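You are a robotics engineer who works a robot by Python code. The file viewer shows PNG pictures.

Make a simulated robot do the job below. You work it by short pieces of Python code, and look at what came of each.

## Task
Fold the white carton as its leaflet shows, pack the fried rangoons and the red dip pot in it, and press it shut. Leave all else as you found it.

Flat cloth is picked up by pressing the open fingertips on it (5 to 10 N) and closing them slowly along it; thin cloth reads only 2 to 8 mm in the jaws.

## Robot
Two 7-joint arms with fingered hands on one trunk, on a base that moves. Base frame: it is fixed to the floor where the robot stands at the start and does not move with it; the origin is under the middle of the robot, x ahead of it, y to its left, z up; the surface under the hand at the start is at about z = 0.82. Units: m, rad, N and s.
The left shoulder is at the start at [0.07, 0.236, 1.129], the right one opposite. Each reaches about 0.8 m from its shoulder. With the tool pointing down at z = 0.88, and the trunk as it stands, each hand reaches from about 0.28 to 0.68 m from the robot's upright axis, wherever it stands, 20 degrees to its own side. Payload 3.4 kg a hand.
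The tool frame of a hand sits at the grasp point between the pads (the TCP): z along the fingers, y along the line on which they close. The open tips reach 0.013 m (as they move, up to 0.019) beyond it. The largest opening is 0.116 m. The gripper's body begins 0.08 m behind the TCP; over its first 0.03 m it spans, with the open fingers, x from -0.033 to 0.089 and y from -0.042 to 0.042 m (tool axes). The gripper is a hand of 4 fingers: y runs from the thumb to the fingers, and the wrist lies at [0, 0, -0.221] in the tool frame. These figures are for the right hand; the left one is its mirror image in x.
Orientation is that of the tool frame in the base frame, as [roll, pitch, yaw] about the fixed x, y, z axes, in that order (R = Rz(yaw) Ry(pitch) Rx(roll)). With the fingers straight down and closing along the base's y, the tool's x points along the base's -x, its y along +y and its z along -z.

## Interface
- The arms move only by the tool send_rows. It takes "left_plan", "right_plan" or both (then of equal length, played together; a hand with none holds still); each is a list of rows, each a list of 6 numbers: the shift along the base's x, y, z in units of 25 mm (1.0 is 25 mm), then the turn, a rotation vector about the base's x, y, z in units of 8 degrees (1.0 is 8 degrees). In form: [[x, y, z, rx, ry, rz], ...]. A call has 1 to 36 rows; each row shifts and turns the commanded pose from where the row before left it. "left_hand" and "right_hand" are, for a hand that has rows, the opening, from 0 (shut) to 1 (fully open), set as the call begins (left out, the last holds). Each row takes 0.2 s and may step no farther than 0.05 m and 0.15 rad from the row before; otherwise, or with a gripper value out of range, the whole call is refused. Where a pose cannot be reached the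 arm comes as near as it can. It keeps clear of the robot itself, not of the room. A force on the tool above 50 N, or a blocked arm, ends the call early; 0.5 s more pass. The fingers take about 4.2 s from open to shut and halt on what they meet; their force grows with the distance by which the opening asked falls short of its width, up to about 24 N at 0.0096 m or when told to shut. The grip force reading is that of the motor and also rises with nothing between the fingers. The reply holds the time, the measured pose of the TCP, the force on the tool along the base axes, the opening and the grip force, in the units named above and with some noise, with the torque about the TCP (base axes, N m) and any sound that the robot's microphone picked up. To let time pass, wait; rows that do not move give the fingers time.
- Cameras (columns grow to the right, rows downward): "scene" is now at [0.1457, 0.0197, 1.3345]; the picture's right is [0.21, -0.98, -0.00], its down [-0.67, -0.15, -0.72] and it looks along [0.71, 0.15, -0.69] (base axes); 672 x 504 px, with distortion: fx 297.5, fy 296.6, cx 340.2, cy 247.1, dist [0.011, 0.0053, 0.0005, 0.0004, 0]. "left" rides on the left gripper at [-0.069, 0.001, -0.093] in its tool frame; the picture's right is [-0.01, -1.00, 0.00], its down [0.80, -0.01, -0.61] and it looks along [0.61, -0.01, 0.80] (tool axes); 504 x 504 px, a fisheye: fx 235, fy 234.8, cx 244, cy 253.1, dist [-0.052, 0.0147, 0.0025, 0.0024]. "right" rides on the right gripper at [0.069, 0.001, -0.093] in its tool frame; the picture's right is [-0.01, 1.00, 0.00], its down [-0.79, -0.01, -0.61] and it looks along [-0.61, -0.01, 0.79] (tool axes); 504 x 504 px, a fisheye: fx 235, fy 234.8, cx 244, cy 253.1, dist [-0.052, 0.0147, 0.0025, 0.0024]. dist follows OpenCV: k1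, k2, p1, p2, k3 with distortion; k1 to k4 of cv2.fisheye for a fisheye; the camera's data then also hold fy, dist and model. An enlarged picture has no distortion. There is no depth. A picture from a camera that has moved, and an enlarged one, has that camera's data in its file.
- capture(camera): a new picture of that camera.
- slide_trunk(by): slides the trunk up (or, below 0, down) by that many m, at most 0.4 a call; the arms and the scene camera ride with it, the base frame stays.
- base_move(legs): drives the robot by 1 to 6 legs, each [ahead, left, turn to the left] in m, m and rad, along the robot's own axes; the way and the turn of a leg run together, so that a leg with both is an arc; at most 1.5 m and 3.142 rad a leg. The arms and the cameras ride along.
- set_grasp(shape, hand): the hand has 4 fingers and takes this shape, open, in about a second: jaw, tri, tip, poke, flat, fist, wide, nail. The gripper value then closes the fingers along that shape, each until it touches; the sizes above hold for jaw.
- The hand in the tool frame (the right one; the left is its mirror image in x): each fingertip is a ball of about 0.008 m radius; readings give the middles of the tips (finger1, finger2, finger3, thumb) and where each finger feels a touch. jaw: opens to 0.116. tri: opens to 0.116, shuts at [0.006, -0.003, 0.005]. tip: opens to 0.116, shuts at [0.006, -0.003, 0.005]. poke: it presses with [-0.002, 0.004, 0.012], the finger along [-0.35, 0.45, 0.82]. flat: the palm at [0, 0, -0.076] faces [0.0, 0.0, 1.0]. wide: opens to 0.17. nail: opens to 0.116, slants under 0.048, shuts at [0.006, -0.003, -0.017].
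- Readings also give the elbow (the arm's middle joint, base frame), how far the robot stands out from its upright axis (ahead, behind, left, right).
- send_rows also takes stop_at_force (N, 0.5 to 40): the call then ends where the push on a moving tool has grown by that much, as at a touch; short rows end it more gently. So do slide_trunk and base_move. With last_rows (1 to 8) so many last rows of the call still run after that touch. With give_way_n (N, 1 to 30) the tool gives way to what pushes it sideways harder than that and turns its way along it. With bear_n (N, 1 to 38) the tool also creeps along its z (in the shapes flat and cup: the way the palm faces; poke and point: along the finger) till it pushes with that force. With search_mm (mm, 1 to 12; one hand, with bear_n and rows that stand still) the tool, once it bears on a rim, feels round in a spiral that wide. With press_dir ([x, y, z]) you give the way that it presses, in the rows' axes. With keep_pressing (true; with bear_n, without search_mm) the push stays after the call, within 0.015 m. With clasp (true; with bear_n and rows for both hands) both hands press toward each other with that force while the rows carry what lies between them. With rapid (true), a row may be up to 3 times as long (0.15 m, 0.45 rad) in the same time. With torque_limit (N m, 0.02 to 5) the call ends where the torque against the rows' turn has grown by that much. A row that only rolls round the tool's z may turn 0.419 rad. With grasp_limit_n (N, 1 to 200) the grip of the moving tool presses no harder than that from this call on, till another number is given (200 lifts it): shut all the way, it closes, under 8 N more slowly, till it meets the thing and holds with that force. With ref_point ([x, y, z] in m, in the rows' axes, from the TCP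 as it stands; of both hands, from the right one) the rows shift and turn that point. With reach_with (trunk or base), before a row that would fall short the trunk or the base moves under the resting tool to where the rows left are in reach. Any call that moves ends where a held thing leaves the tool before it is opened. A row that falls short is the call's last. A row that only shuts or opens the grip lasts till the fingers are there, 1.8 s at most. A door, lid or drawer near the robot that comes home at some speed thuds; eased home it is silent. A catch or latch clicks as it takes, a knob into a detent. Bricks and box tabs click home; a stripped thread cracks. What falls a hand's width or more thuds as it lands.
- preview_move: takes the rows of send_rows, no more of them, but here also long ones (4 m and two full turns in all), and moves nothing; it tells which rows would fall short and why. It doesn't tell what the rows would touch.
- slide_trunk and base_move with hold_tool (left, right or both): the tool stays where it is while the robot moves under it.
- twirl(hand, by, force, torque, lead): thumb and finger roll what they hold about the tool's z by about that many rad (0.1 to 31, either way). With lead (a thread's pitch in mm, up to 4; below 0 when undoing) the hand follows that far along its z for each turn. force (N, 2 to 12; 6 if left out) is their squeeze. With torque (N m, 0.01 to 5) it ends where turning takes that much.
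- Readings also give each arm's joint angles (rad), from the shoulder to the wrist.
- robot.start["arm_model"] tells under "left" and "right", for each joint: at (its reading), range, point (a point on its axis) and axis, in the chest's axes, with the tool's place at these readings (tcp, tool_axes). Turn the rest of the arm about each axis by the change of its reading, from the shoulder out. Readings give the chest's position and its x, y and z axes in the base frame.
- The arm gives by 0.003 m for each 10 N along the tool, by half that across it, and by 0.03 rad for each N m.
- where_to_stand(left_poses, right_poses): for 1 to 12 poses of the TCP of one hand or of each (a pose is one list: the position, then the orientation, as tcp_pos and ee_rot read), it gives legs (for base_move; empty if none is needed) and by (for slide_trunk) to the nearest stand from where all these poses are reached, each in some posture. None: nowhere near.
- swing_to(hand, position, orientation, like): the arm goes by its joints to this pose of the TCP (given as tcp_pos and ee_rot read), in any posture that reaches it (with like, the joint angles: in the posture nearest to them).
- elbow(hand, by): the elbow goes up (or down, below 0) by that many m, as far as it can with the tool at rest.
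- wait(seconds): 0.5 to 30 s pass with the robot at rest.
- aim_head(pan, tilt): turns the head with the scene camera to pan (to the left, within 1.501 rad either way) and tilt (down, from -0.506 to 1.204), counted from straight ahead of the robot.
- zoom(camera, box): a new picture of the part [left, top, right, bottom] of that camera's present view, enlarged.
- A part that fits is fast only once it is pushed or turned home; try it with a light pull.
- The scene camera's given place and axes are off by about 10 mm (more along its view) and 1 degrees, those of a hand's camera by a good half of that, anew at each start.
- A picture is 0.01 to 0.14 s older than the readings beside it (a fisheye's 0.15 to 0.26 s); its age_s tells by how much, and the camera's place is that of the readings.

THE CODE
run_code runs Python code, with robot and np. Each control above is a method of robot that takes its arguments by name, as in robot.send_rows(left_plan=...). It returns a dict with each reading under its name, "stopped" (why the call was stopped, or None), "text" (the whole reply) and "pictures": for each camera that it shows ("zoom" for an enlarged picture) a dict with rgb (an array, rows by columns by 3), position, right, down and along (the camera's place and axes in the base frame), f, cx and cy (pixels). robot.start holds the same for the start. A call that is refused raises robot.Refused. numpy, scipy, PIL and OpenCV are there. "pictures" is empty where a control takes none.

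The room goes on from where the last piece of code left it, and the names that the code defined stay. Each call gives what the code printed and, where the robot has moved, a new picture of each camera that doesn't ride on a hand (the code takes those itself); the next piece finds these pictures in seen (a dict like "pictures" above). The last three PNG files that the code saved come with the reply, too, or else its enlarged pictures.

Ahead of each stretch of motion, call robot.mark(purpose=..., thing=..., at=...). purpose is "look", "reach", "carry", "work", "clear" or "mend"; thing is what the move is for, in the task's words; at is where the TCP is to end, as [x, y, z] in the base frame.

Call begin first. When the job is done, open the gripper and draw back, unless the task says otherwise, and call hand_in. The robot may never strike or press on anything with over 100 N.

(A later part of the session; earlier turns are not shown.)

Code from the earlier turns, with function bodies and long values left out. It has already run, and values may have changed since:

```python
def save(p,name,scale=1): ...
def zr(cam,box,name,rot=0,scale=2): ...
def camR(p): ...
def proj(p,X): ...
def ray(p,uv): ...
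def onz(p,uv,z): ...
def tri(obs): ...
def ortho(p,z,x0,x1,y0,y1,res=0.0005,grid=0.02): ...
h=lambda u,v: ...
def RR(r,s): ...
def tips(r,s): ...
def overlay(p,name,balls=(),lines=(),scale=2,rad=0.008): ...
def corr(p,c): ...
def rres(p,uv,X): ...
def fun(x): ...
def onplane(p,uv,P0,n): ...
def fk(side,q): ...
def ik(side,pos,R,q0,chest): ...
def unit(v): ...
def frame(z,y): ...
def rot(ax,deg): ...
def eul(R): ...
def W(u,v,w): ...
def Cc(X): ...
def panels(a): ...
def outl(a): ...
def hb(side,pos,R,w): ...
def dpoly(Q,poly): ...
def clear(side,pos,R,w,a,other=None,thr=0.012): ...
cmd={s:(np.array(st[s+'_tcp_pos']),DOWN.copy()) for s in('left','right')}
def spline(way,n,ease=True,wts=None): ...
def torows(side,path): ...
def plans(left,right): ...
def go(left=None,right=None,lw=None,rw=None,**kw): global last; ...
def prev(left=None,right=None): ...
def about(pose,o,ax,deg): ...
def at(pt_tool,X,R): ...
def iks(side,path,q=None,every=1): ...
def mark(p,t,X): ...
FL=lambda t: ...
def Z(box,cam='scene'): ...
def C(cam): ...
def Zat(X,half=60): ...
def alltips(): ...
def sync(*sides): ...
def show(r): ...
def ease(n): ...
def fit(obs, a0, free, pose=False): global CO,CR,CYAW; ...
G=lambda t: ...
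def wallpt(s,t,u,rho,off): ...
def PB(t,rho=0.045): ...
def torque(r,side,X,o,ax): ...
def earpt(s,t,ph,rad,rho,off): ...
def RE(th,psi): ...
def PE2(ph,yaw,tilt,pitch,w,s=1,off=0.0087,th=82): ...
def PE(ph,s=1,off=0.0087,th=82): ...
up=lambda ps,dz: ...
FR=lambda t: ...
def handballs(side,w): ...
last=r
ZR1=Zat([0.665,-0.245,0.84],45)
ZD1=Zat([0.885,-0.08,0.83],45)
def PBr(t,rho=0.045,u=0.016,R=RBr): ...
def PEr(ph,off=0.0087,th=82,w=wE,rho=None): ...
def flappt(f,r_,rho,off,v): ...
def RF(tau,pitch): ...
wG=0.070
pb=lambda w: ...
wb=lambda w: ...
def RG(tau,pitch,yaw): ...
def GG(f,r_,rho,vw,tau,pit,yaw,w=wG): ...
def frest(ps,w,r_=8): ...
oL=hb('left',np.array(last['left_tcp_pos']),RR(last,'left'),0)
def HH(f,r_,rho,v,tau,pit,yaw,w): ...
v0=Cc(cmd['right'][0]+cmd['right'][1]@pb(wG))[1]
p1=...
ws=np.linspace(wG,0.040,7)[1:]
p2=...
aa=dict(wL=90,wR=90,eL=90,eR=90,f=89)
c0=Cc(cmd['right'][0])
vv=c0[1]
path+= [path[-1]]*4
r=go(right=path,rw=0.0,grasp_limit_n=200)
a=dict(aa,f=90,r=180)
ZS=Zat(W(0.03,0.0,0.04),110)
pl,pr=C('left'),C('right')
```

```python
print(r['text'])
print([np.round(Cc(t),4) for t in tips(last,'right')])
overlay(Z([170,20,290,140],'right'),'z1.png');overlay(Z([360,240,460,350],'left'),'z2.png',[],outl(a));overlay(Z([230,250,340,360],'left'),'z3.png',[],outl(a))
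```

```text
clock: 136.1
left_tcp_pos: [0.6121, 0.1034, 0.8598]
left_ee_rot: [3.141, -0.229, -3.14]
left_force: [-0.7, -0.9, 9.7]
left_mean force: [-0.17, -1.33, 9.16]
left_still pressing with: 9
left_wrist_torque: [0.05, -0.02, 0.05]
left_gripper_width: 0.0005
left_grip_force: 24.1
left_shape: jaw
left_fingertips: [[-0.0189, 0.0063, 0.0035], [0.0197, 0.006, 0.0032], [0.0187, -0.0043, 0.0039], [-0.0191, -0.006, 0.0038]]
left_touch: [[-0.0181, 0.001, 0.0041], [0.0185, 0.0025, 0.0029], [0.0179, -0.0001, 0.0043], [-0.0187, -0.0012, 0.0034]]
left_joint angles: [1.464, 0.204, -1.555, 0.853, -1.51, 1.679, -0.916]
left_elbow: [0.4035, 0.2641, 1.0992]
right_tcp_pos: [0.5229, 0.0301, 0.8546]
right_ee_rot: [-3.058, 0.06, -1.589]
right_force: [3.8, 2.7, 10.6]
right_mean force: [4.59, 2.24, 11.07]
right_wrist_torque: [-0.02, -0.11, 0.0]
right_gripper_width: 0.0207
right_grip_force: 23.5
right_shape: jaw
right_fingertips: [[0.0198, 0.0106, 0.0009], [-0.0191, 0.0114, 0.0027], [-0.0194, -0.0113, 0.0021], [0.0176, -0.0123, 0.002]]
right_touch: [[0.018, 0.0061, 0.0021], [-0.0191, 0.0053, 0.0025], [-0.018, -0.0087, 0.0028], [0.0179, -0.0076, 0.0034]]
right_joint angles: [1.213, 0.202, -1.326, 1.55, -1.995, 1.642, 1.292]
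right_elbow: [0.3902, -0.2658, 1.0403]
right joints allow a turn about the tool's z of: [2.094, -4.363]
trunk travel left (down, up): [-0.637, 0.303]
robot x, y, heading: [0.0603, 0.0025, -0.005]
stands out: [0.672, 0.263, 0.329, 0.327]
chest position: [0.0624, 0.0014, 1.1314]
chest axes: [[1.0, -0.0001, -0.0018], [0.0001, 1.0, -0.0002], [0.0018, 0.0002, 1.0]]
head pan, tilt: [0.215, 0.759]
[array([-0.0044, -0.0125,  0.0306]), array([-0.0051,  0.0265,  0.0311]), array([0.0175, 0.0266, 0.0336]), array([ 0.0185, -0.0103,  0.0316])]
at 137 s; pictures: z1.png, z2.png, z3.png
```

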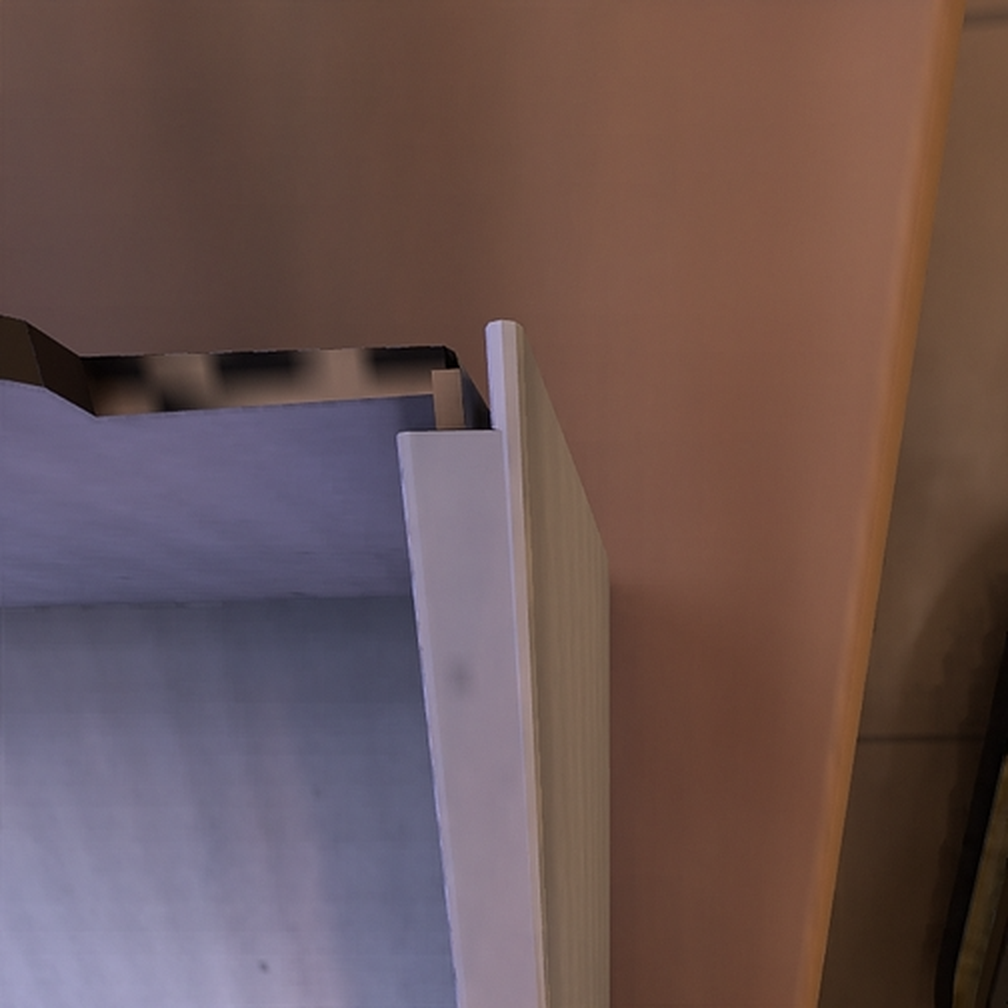

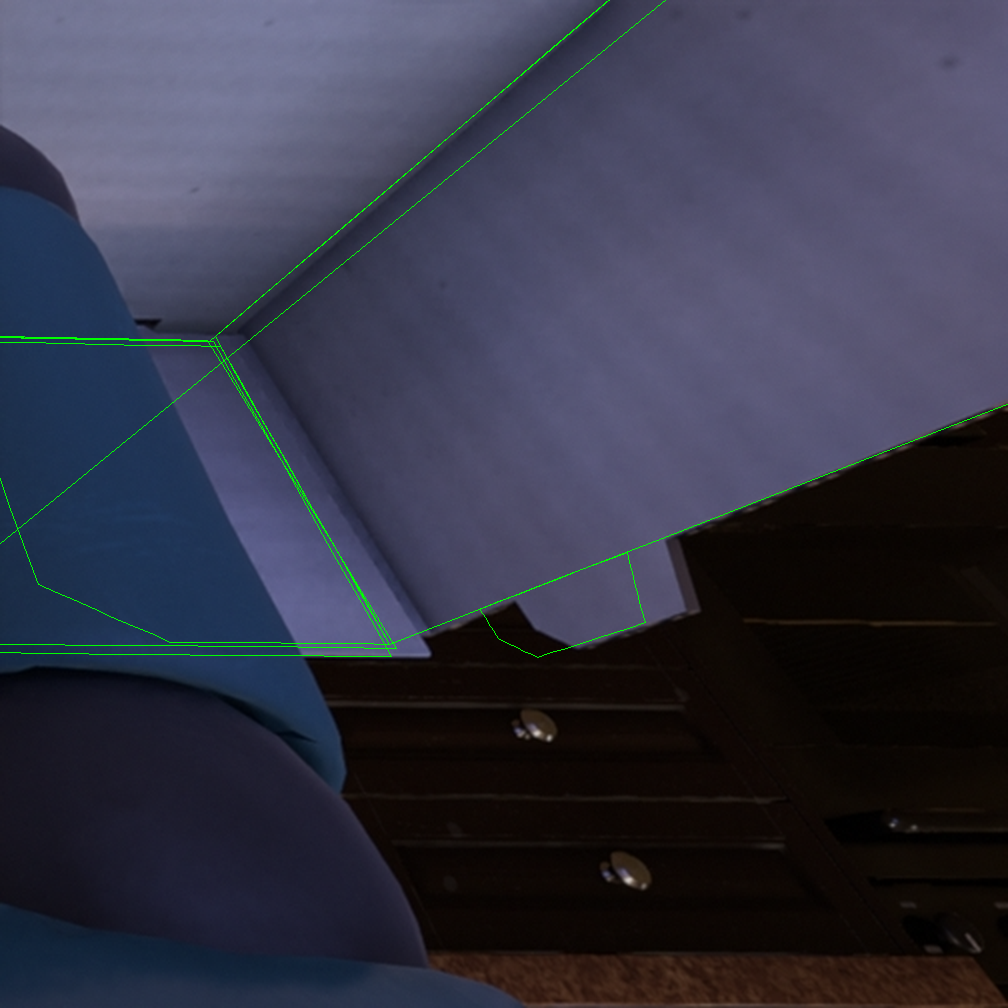

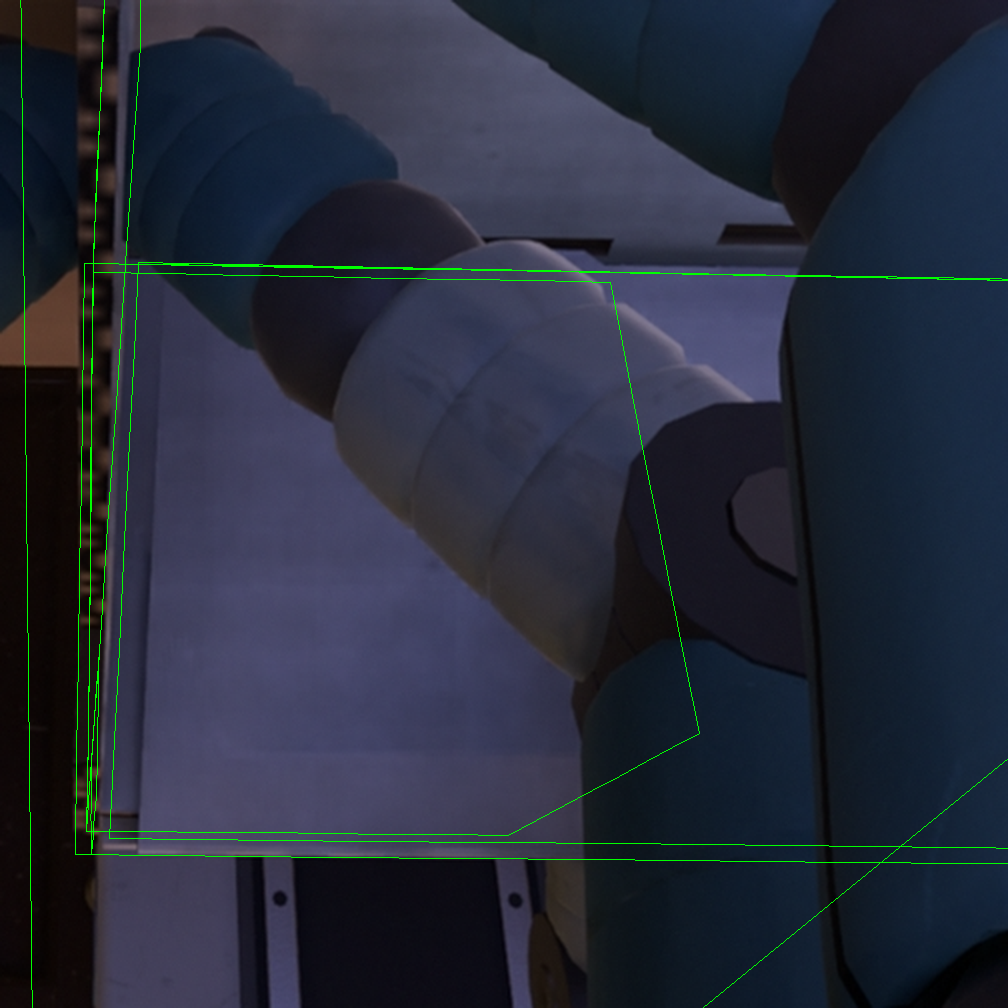

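```python
r=robot.wait(seconds=0.5);last=r;show(r);print([np.round(Cc(t),4) for t in tips(last,'right')])
```

```text
t 137.1 stopped: None
  left [0.6123, 0.1036, 0.8598] err mm [ 0.3 -0.8 -0.7] deg [ 0.1 -0.9 -0.1] F [1.2, 0.7, 9.6] T [0.02, -0.03, 0.13] w 0.0005 g 23.5 q [ 1.46  0.2  -1.56  0.85 -1.51  1.68 -0.92]
  right [0.5205, 0.0299, 0.8532] err mm [1.8 0.7 1.4] deg [ 0.5 -0.4 -0.3] F [-1.4, 0.3, 5.5] T [0.03, 0.04, -0.03] w 0.0177 g 23.7 q [ 1.21  0.2  -1.33  1.55 -1.99  1.64  1.29]
   left_mean force : [1.31, 0.32, 8.81]
   left_still pressing with : 9
   left_touch : [[-0.0184, 0.001, 0.0038], [0.0188, 0.0018, 0.0039], [0.0193, 0.0002, 0.0046], [-0.0187, -0.001, 0.0029]]
   right_mean force : [-0.64, 0.34, 6.87]
   right_touch : [[0.0177, 0.0034, 0.0008], [-0.0192, 0.0039, 0.0007], [-0.0191, -0.0034, -0.0003], [0.0187, -0.0041, 0.0001]]
[array([-0.0043, -0.0121,  0.0308]), array([-0.0036,  0.0257,  0.0321]), array([0.0114, 0.0259, 0.0334]), array([ 0.0118, -0.0105,  0.0318])]
at 137 s; pictures: scene
```

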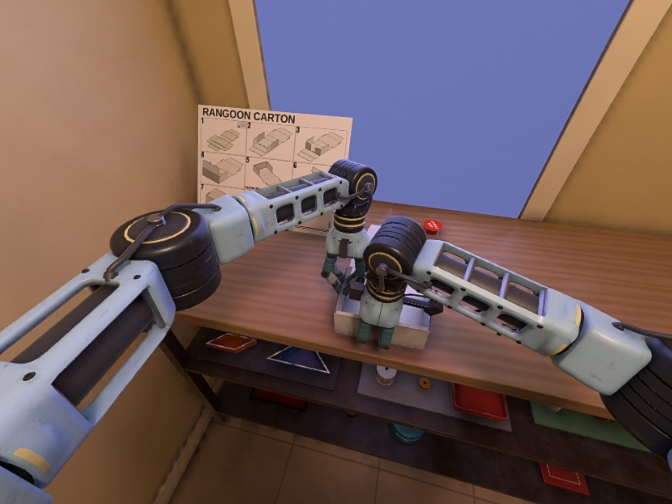

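```python
mark('clear','white carton (front wall)',cmd['right'][0])
r=go(right=[up(cmd['right'],0.001)]*5,rw=0.026)
print([np.round(Cc(t),4) for t in tips(last,'right')])
pr=C('right');overlay(pr,'z1.png',alltips(),outl(a))
overlay(ZR1,'z2.png');overlay(ZD1,'z3.png')
```

```text
t 138.2 stopped: None
  left [0.6124, 0.1036, 0.8598] err mm [ 0.4 -0.8 -0.7] deg [ 0.1 -0.8 -0.1] F [-0.4, 0.1, 10.0] T [0.04, 0.01, 0.13] w 0.0005 g 23.7 q [ 1.46  0.21 -1.56  0.86 -1.51  1.68 -0.92]
  right [0.5215, 0.0293, 0.8532] err mm [2.8 0.1 0.4] deg [ 0.3 -0.2 -0.2] F [1.4, -0.5, 0.4] T [0.0, 0.02, 0.01] w 0.0243 g 0.1 q [ 1.21  0.2  -1.33  1.55 -1.99  1.64  1.29]
   left_mean force : [-0.8, 0.25, 9.36]
   left_still pressing with : 9
   left_touch : [[-0.0184, 0.0001, 0.0037], [0.0191, 0.0018, 0.0026], [0.0178, -0.0006, 0.0039], [-0.0193, -0.0015, 0.0024]]
   right_mean force : [0.57, 0.58, 1.96]
   right_touch : [None, None, [-0.0173, -0.005, 0.0011], [0.0181, -0.0072, 0.0013]]
[array([-0.0074, -0.0125,  0.0293]), array([-0.0074,  0.0253,  0.031 ]), array([0.0174, 0.0255, 0.0325]), array([ 0.0181, -0.0114,  0.0314])]
at 138 s; pictures: scene, z1.png, z2.png, z3.png
```

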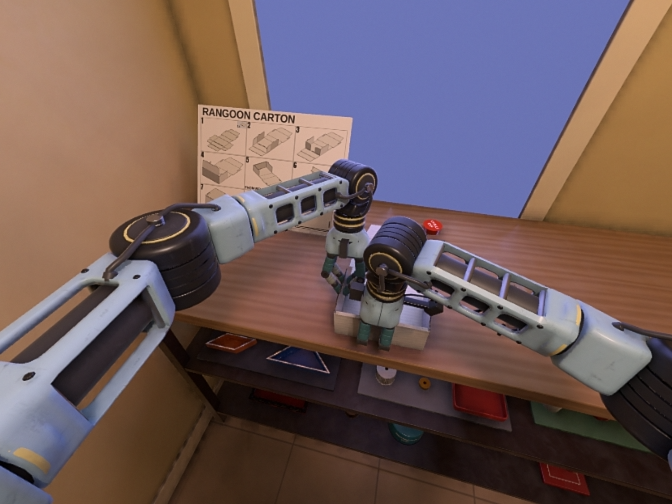

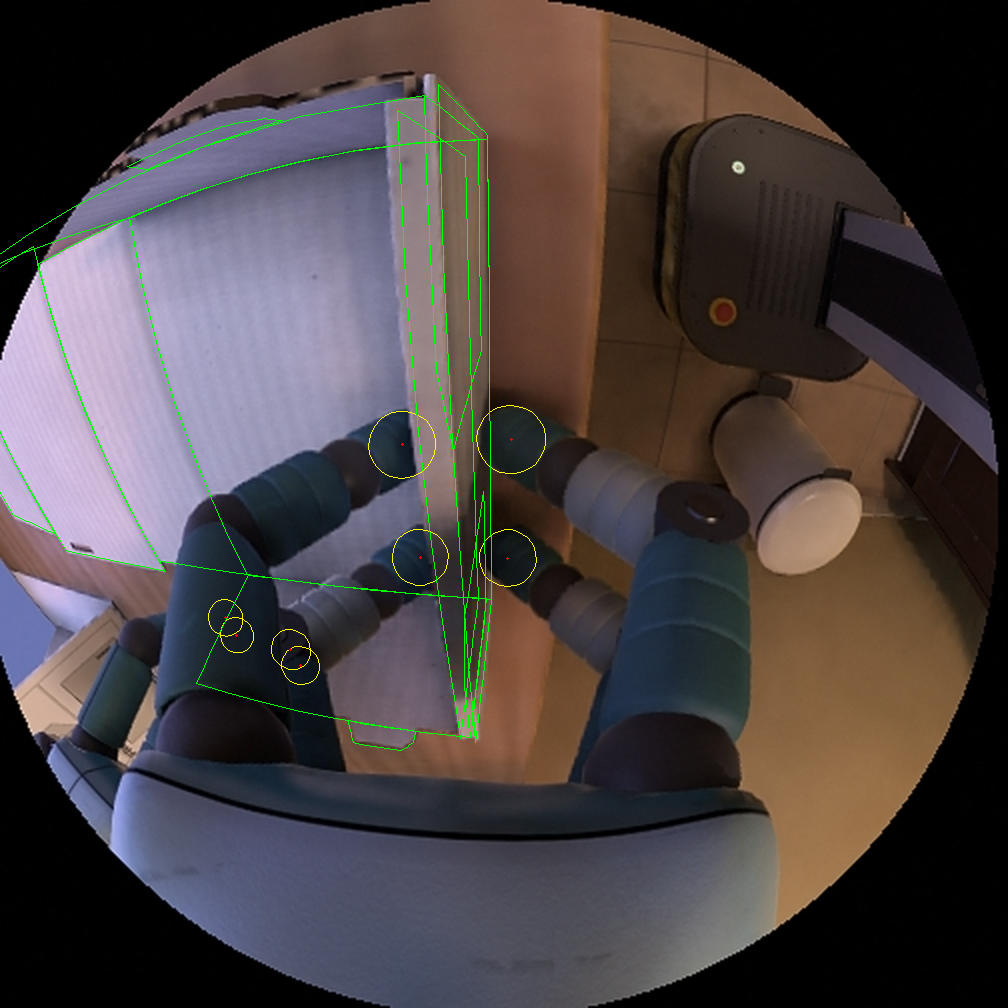

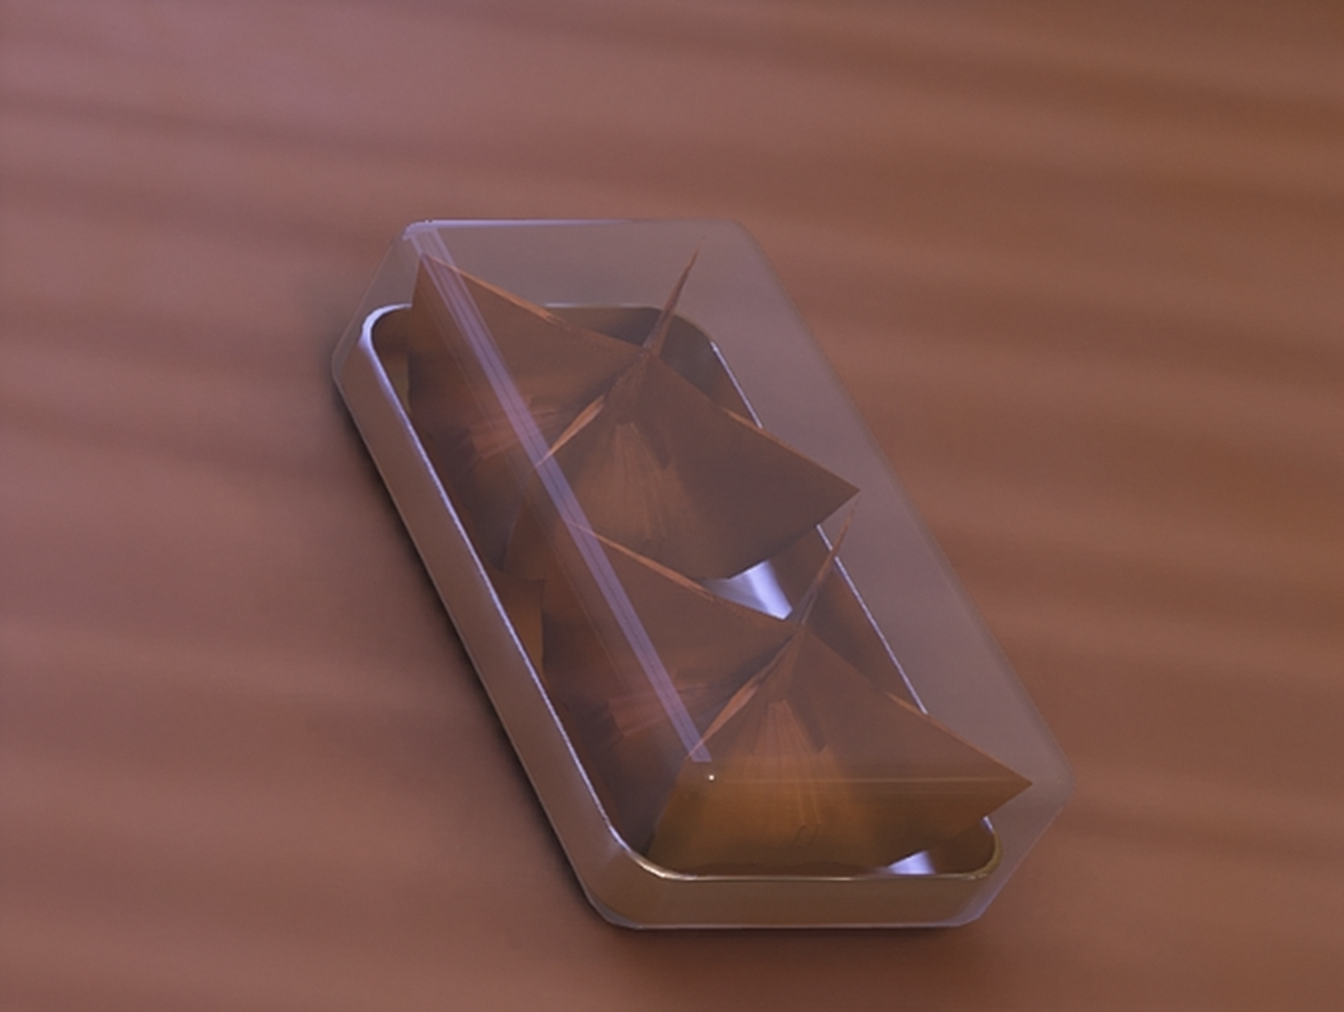

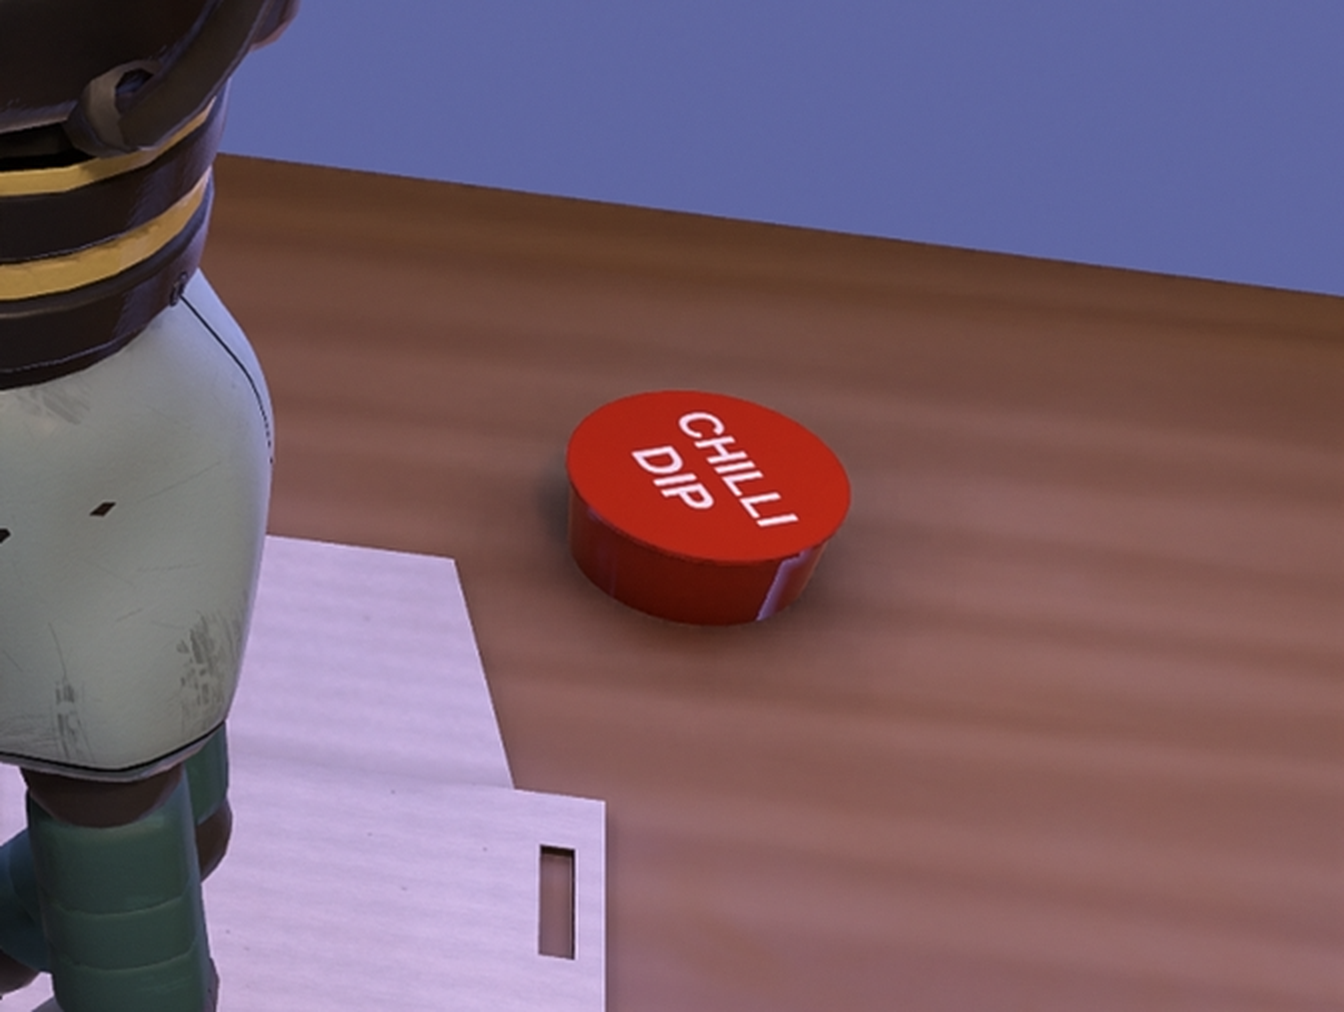

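```python
r=robot.wait(seconds=0.5);last=r;show(r);print([np.round(Cc(t),4) for t in tips(last,'right')],r['right_fingertips'])
pr=C('right');overlay(pr,'z1.png',alltips())
overlay(Z([360,240,460,350],'left'),'z2.png',[],outl(a));overlay(Z([230,250,340,360],'left'),'z3.png',[],outl(a))
```

```text
t 138.7 stopped: None
  left [0.6124, 0.1036, 0.8598] err mm [ 0.4 -0.8 -0.7] deg [ 0.1 -0.8 -0.1] F [-0.4, 0.0, 9.0] T [-0.04, -0.09, 0.13] w 0.0005 g 23.9 q [ 1.46  0.21 -1.56  0.86 -1.51  1.68 -0.92]
  right [0.5216, 0.0292, 0.8533] err mm [2.9 0.  0.5] deg [ 0.3 -0.2 -0.2] F [1.6, 1.7, 1.5] T [0.0, 0.03, -0.04] w 0.0244 g 0.0 q [ 1.21  0.2  -1.33  1.55 -1.99  1.64  1.29]
   left_mean force : [-0.61, -0.2, 9.3]
   left_still pressing with : 9
   left_touch : [[-0.018, 0.0009, 0.0041], [0.0195, 0.0018, 0.0026], [0.0182, 0.0001, 0.0041], [-0.0187, -0.0019, 0.003]]
   right_mean force : [0.58, 0.43, 0.46]
   right_touch : [None, None, [-0.0175, -0.0054, 0.0006], [0.0185, -0.0064, 0.0015]]
[array([-0.0073, -0.0126,  0.0294]), array([-0.0073,  0.0252,  0.0311]), array([0.0175, 0.0254, 0.0326]), array([ 0.0182, -0.0115,  0.0315])] [[0.019, 0.0122, 0.0009], [-0.0188, 0.0122, 0.0014], [-0.0191, -0.0126, 0.0017], [0.0178, -0.0134, 0.0008]]
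at 139 s; pictures: scene, z1.png, z2.png, z3.png
```

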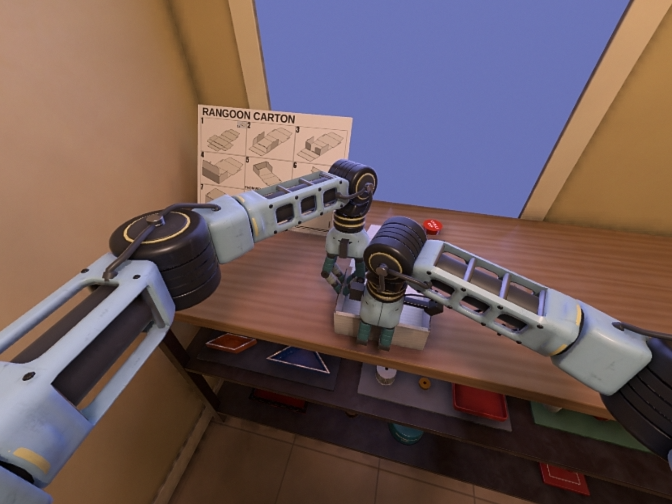

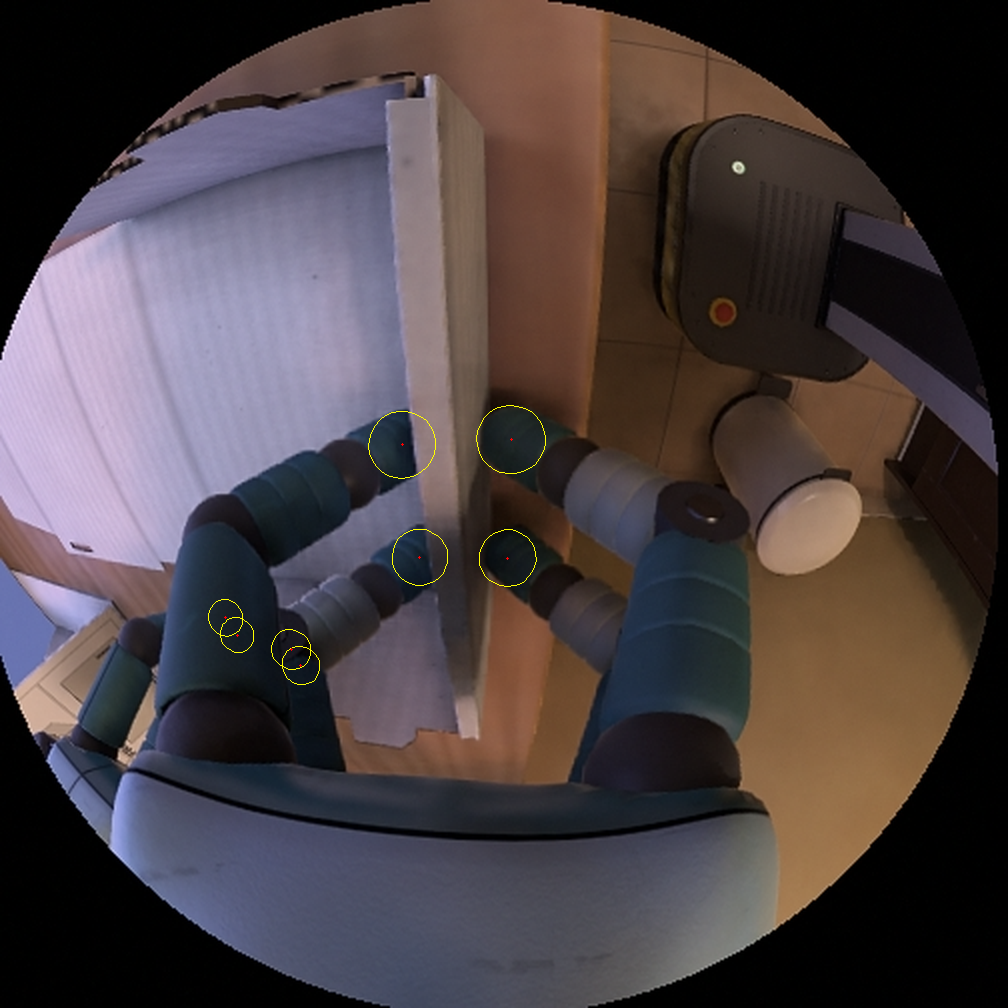

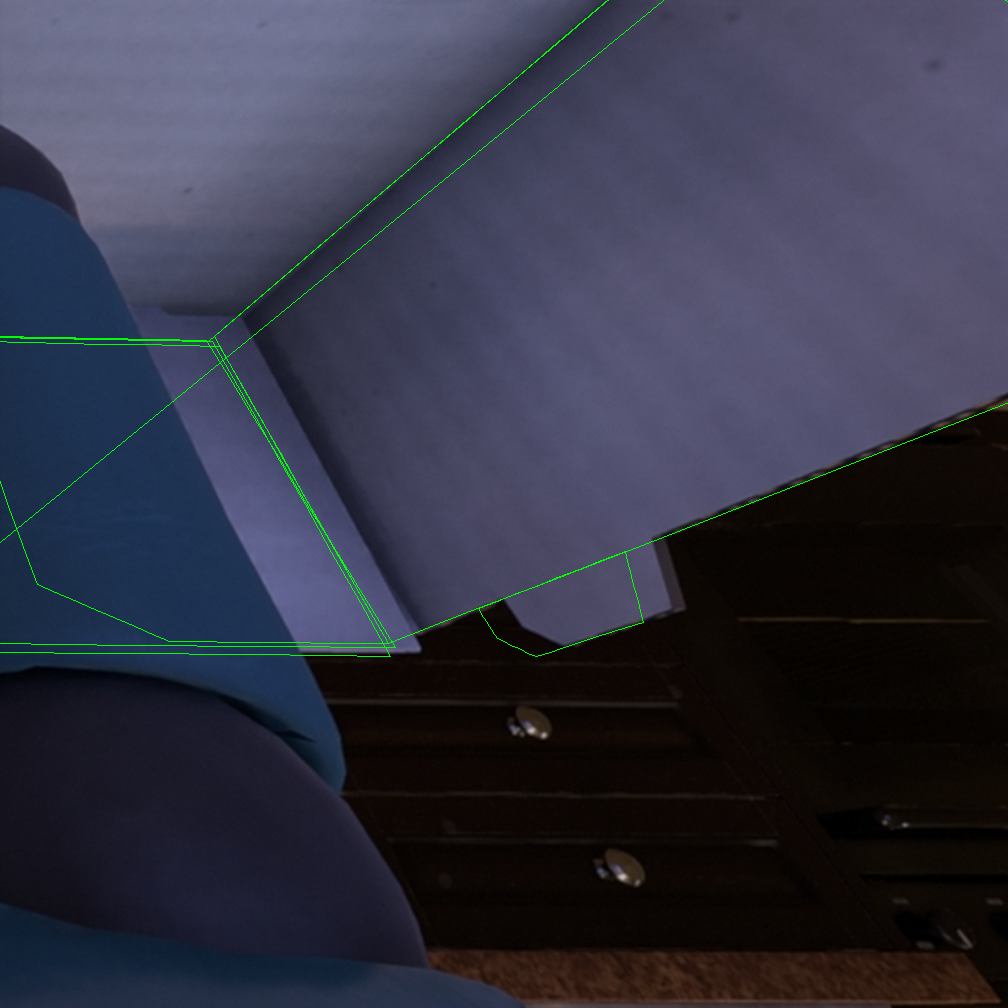

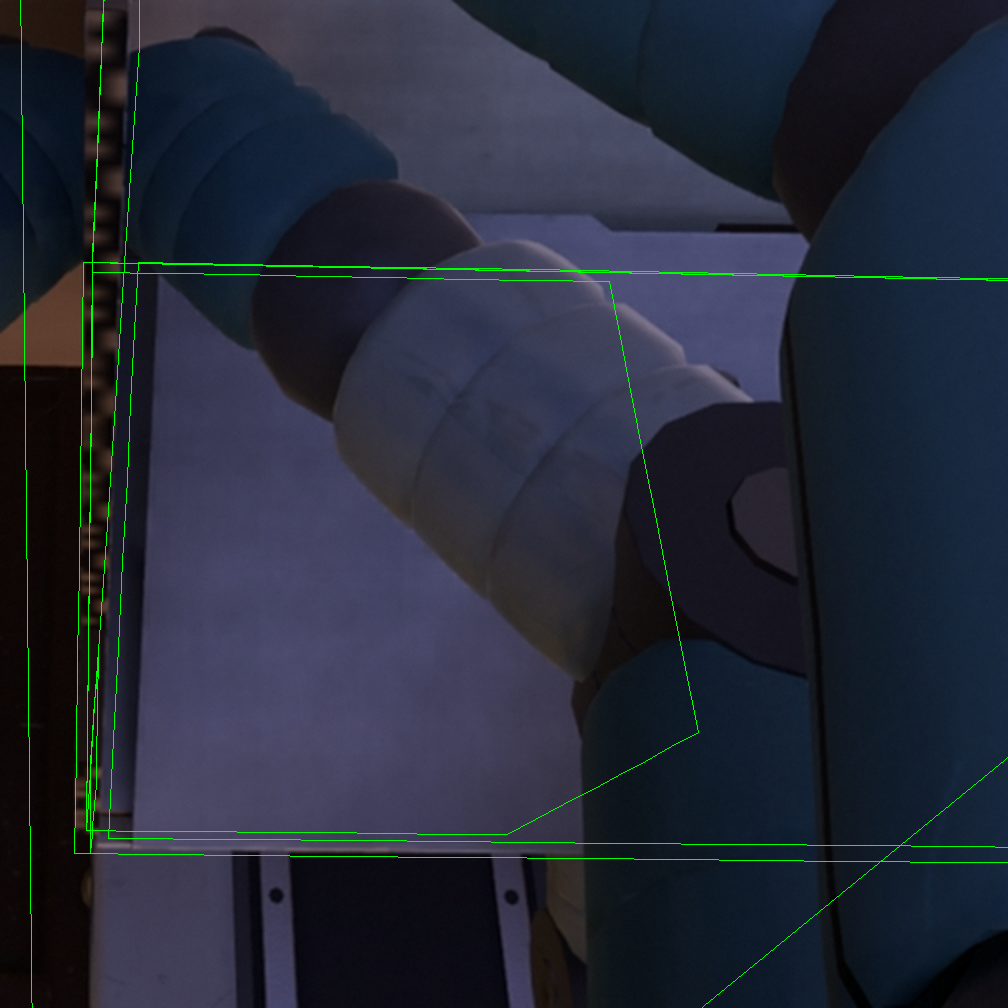

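```python
sync('right');c0=Cc(cmd['right'][0])
tgt=(W(0.0022,c0[1],c0[2]-0.002),RG(0,-3,-90))
mark('work','white carton (press the front flap home)',tgt[0])
r=go(right=spline([cmd['right'],tgt],3)+[tgt]*7,rw=0.0)
print([np.round(Cc(t),4) for t in tips(last,'right')])
overlay(Z([280,262,330,300],'left'),'z1.png')
r=go(right=[tgt]*6,bear_n=22,press_dir=[0,0,-1])
print([np.round(Cc(t),4) for t in tips(last,'right')])
overlay(Z([280,262,330,300],'left'),'z2.png');overlay(Z([170,20,290,140],'right'),'z3.png')
```

```text
t 140.8 stopped: None
  left [0.6128, 0.1038, 0.8598] err mm [ 0.8 -0.6 -0.7] deg [ 0.1 -0.9 -0. ] F [1.3, 0.6, 8.7] T [-0.05, -0.04, 0.21] w 0.0005 g 24.7 q [ 1.46  0.21 -1.55  0.85 -1.51  1.68 -0.92]
  right [0.5177, 0.0302, 0.8496] err mm [-1.3  1.  -1.7] deg [ 0.3 -0.3 -0.1] F [-3.7, -1.7, -1.1] T [-0.02, 0.0, 0.03] w 0.0133 g 24.2 q [ 1.2   0.19 -1.31  1.49 -1.94  1.66  1.25]
   left_mean force : [0.82, 0.43, 8.86]
   left_still pressing with : 9
   left_touch : [[-0.0194, 0.0012, 0.0039], [0.0185, 0.0019, 0.0023], [0.0191, 0.0003, 0.0046], [-0.0188, -0.0011, 0.0029]]
   right_mean force : [-2.55, -0.27, 0.37]
   right_touch : [[0.0181, -0.0022, 0.0014], [-0.0191, -0.0011, 0.0022], [-0.0175, -0.0066, 0.0021], [0.0181, -0.0078, 0.0019]]
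[array([-0.0027, -0.0128,  0.0254]), array([-0.0026,  0.0271,  0.0271]), array([0.013 , 0.0263, 0.0279]), array([ 0.0138, -0.0107,  0.0262])]
t 142.2 stopped: None
  left [0.6126, 0.1032, 0.8598] err mm [ 0.6 -1.2 -0.7] deg [ 0.1 -1.1 -0. ] F [8.3, 0.2, 9.0] T [0.05, -0.01, 0.18] w 0.0005 g 24.2 q [ 1.46  0.2  -1.56  0.84 -1.51  1.68 -0.92]
  right [0.5162, 0.0295, 0.8455] err mm [0. 0. 0.] deg [ 0.7 -0.8  0. ] F [-6.3, -3.5, 21.8] T [0.11, -0.05, 0.02] w 0.0138 g 24.6 q [ 1.2   0.19 -1.32  1.49 -1.95  1.64  1.25]
   left_mean force : [5.51, 0.17, 8.15]
   left_still pressing with : 9
   left_touch : [[-0.0194, 0.0014, 0.0044], [0.0193, 0.0023, 0.0025], [0.0192, -0.0003, 0.0041], [-0.0187, -0.0011, 0.0029]]
   right_mean force : [-5.0, -2.16, 15.93]
   right_touch : [[0.018, -0.0023, 0.0025], [-0.0189, -0.0008, 0.0027], [-0.0178, -0.0079, 0.0022], [0.0181, -0.0075, 0.0012]]
[array([-0.0041, -0.0135,  0.0211]), array([-0.0039,  0.0255,  0.0241]), array([0.0115, 0.0256, 0.024 ]), array([ 0.0124, -0.0114,  0.0221])]
at 142 s; pictures: scene, z1.png, z2.png, z3.png
```

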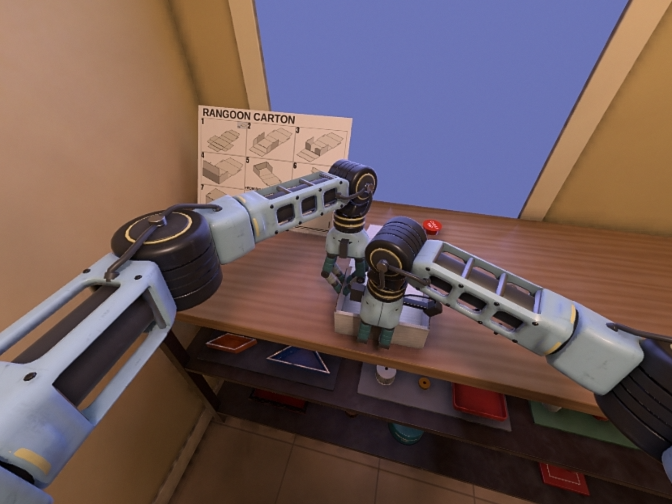

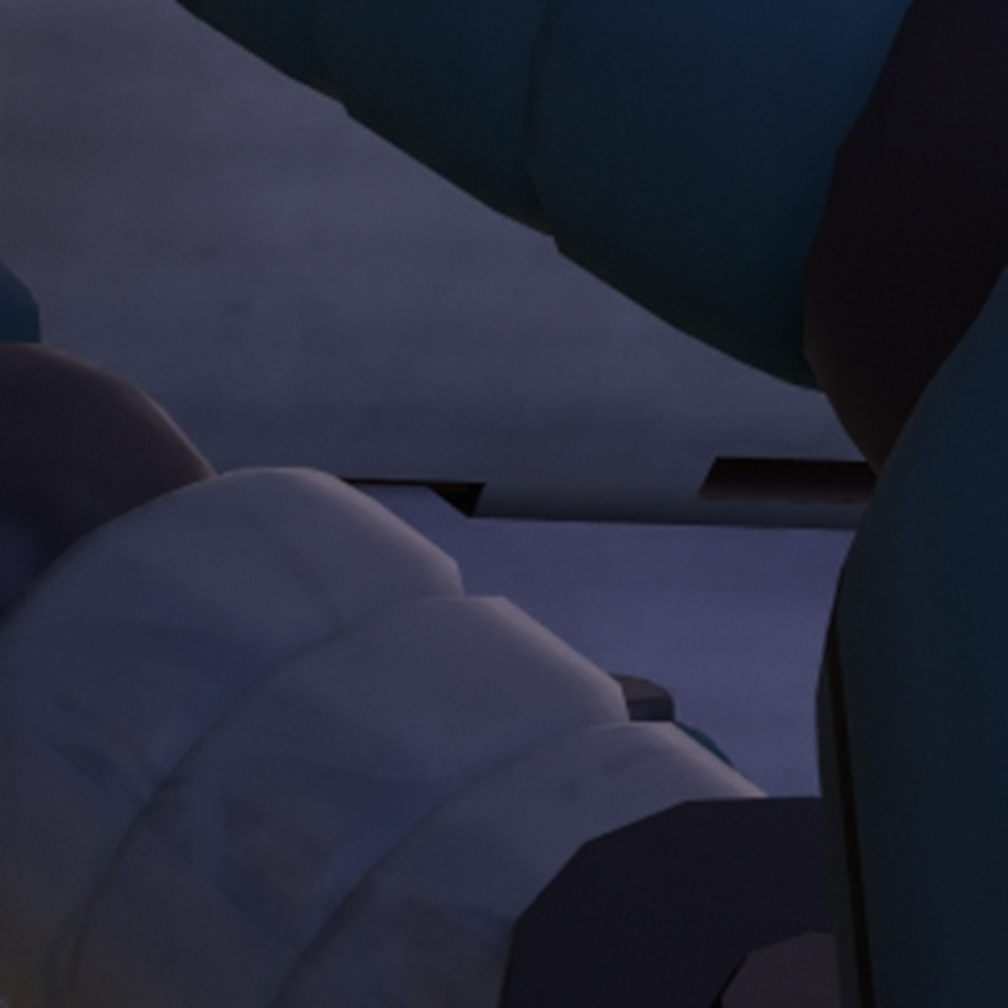

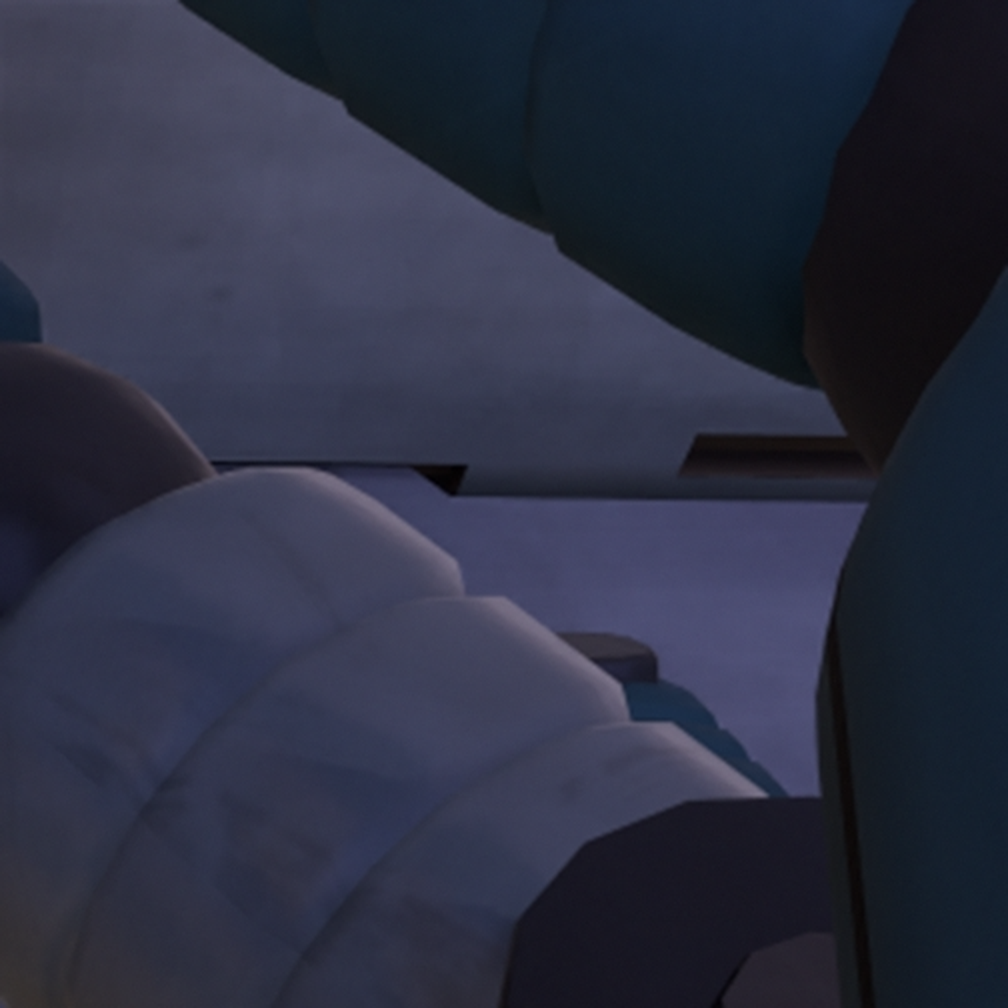

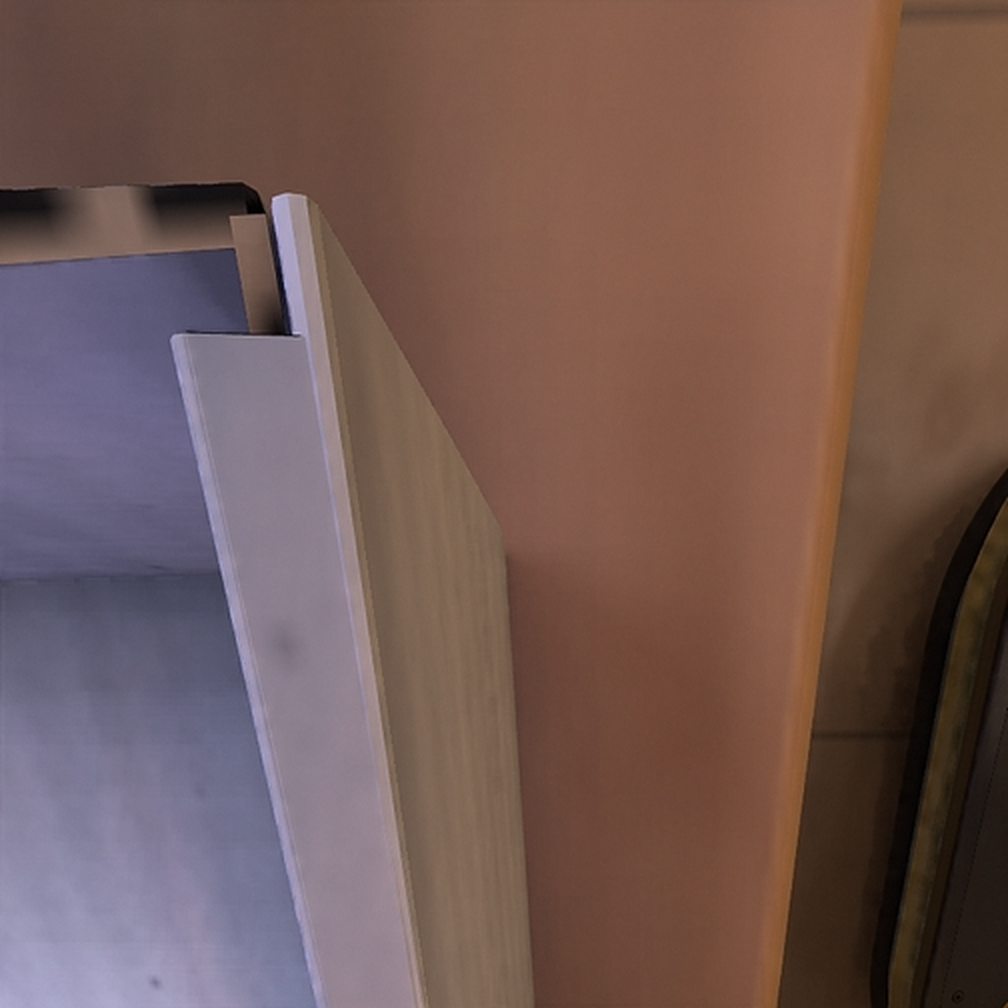

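```python
tg=(cmd['right'][0]+[-0.001,0,0.001],cmd['right'][1])
mark('clear','white carton (front wall)',tg[0])
r=go(right=[cmd['right']]*2+[tg]*7,rw=0.036)
print([np.round(Cc(t),4) for t in tips(last,'right')])
overlay(Z([280,262,330,300],'left'),'z2.png');pr=C('right');overlay(pr,'z3.png',alltips(),outl(a))
```

```text
t 144.8 stopped: None
  left [0.6127, 0.1036, 0.8598] err mm [ 0.7 -0.8 -0.7] deg [ 0.  -0.9 -0.1] F [2.1, 0.2, 8.6] T [0.03, -0.09, 0.12] w 0.0 g 24.4 q [ 1.46  0.21 -1.56  0.86 -1.51  1.68 -0.91]
  right [0.5178, 0.0289, 0.8396] err mm [ 2.6 -0.6 -6.9] deg [ 0.2 -0.6 -0.2] F [0.0, 0.0, -1.0] T [0.03, 0.0, -0.02] w 0.0372 g 0.1 q [ 1.19  0.19 -1.33  1.49 -1.96  1.64  1.25]
   left_mean force : [1.72, 0.21, 8.91]
   left_still pressing with : 9
   left_touch : [[-0.0181, 0.0016, 0.0042], [0.0191, 0.0025, 0.0029], [0.0188, 0.0006, 0.0044], [-0.0186, -0.0008, 0.003]]
   right_mean force : [0.08, 0.01, 0.11]
[array([-0.025 , -0.0122,  0.0123]), array([-0.0248,  0.0254,  0.0154]), array([0.0274, 0.0246, 0.016 ]), array([ 0.0268, -0.0116,  0.013 ])]
at 145 s; pictures: scene, z2.png, z3.png
```

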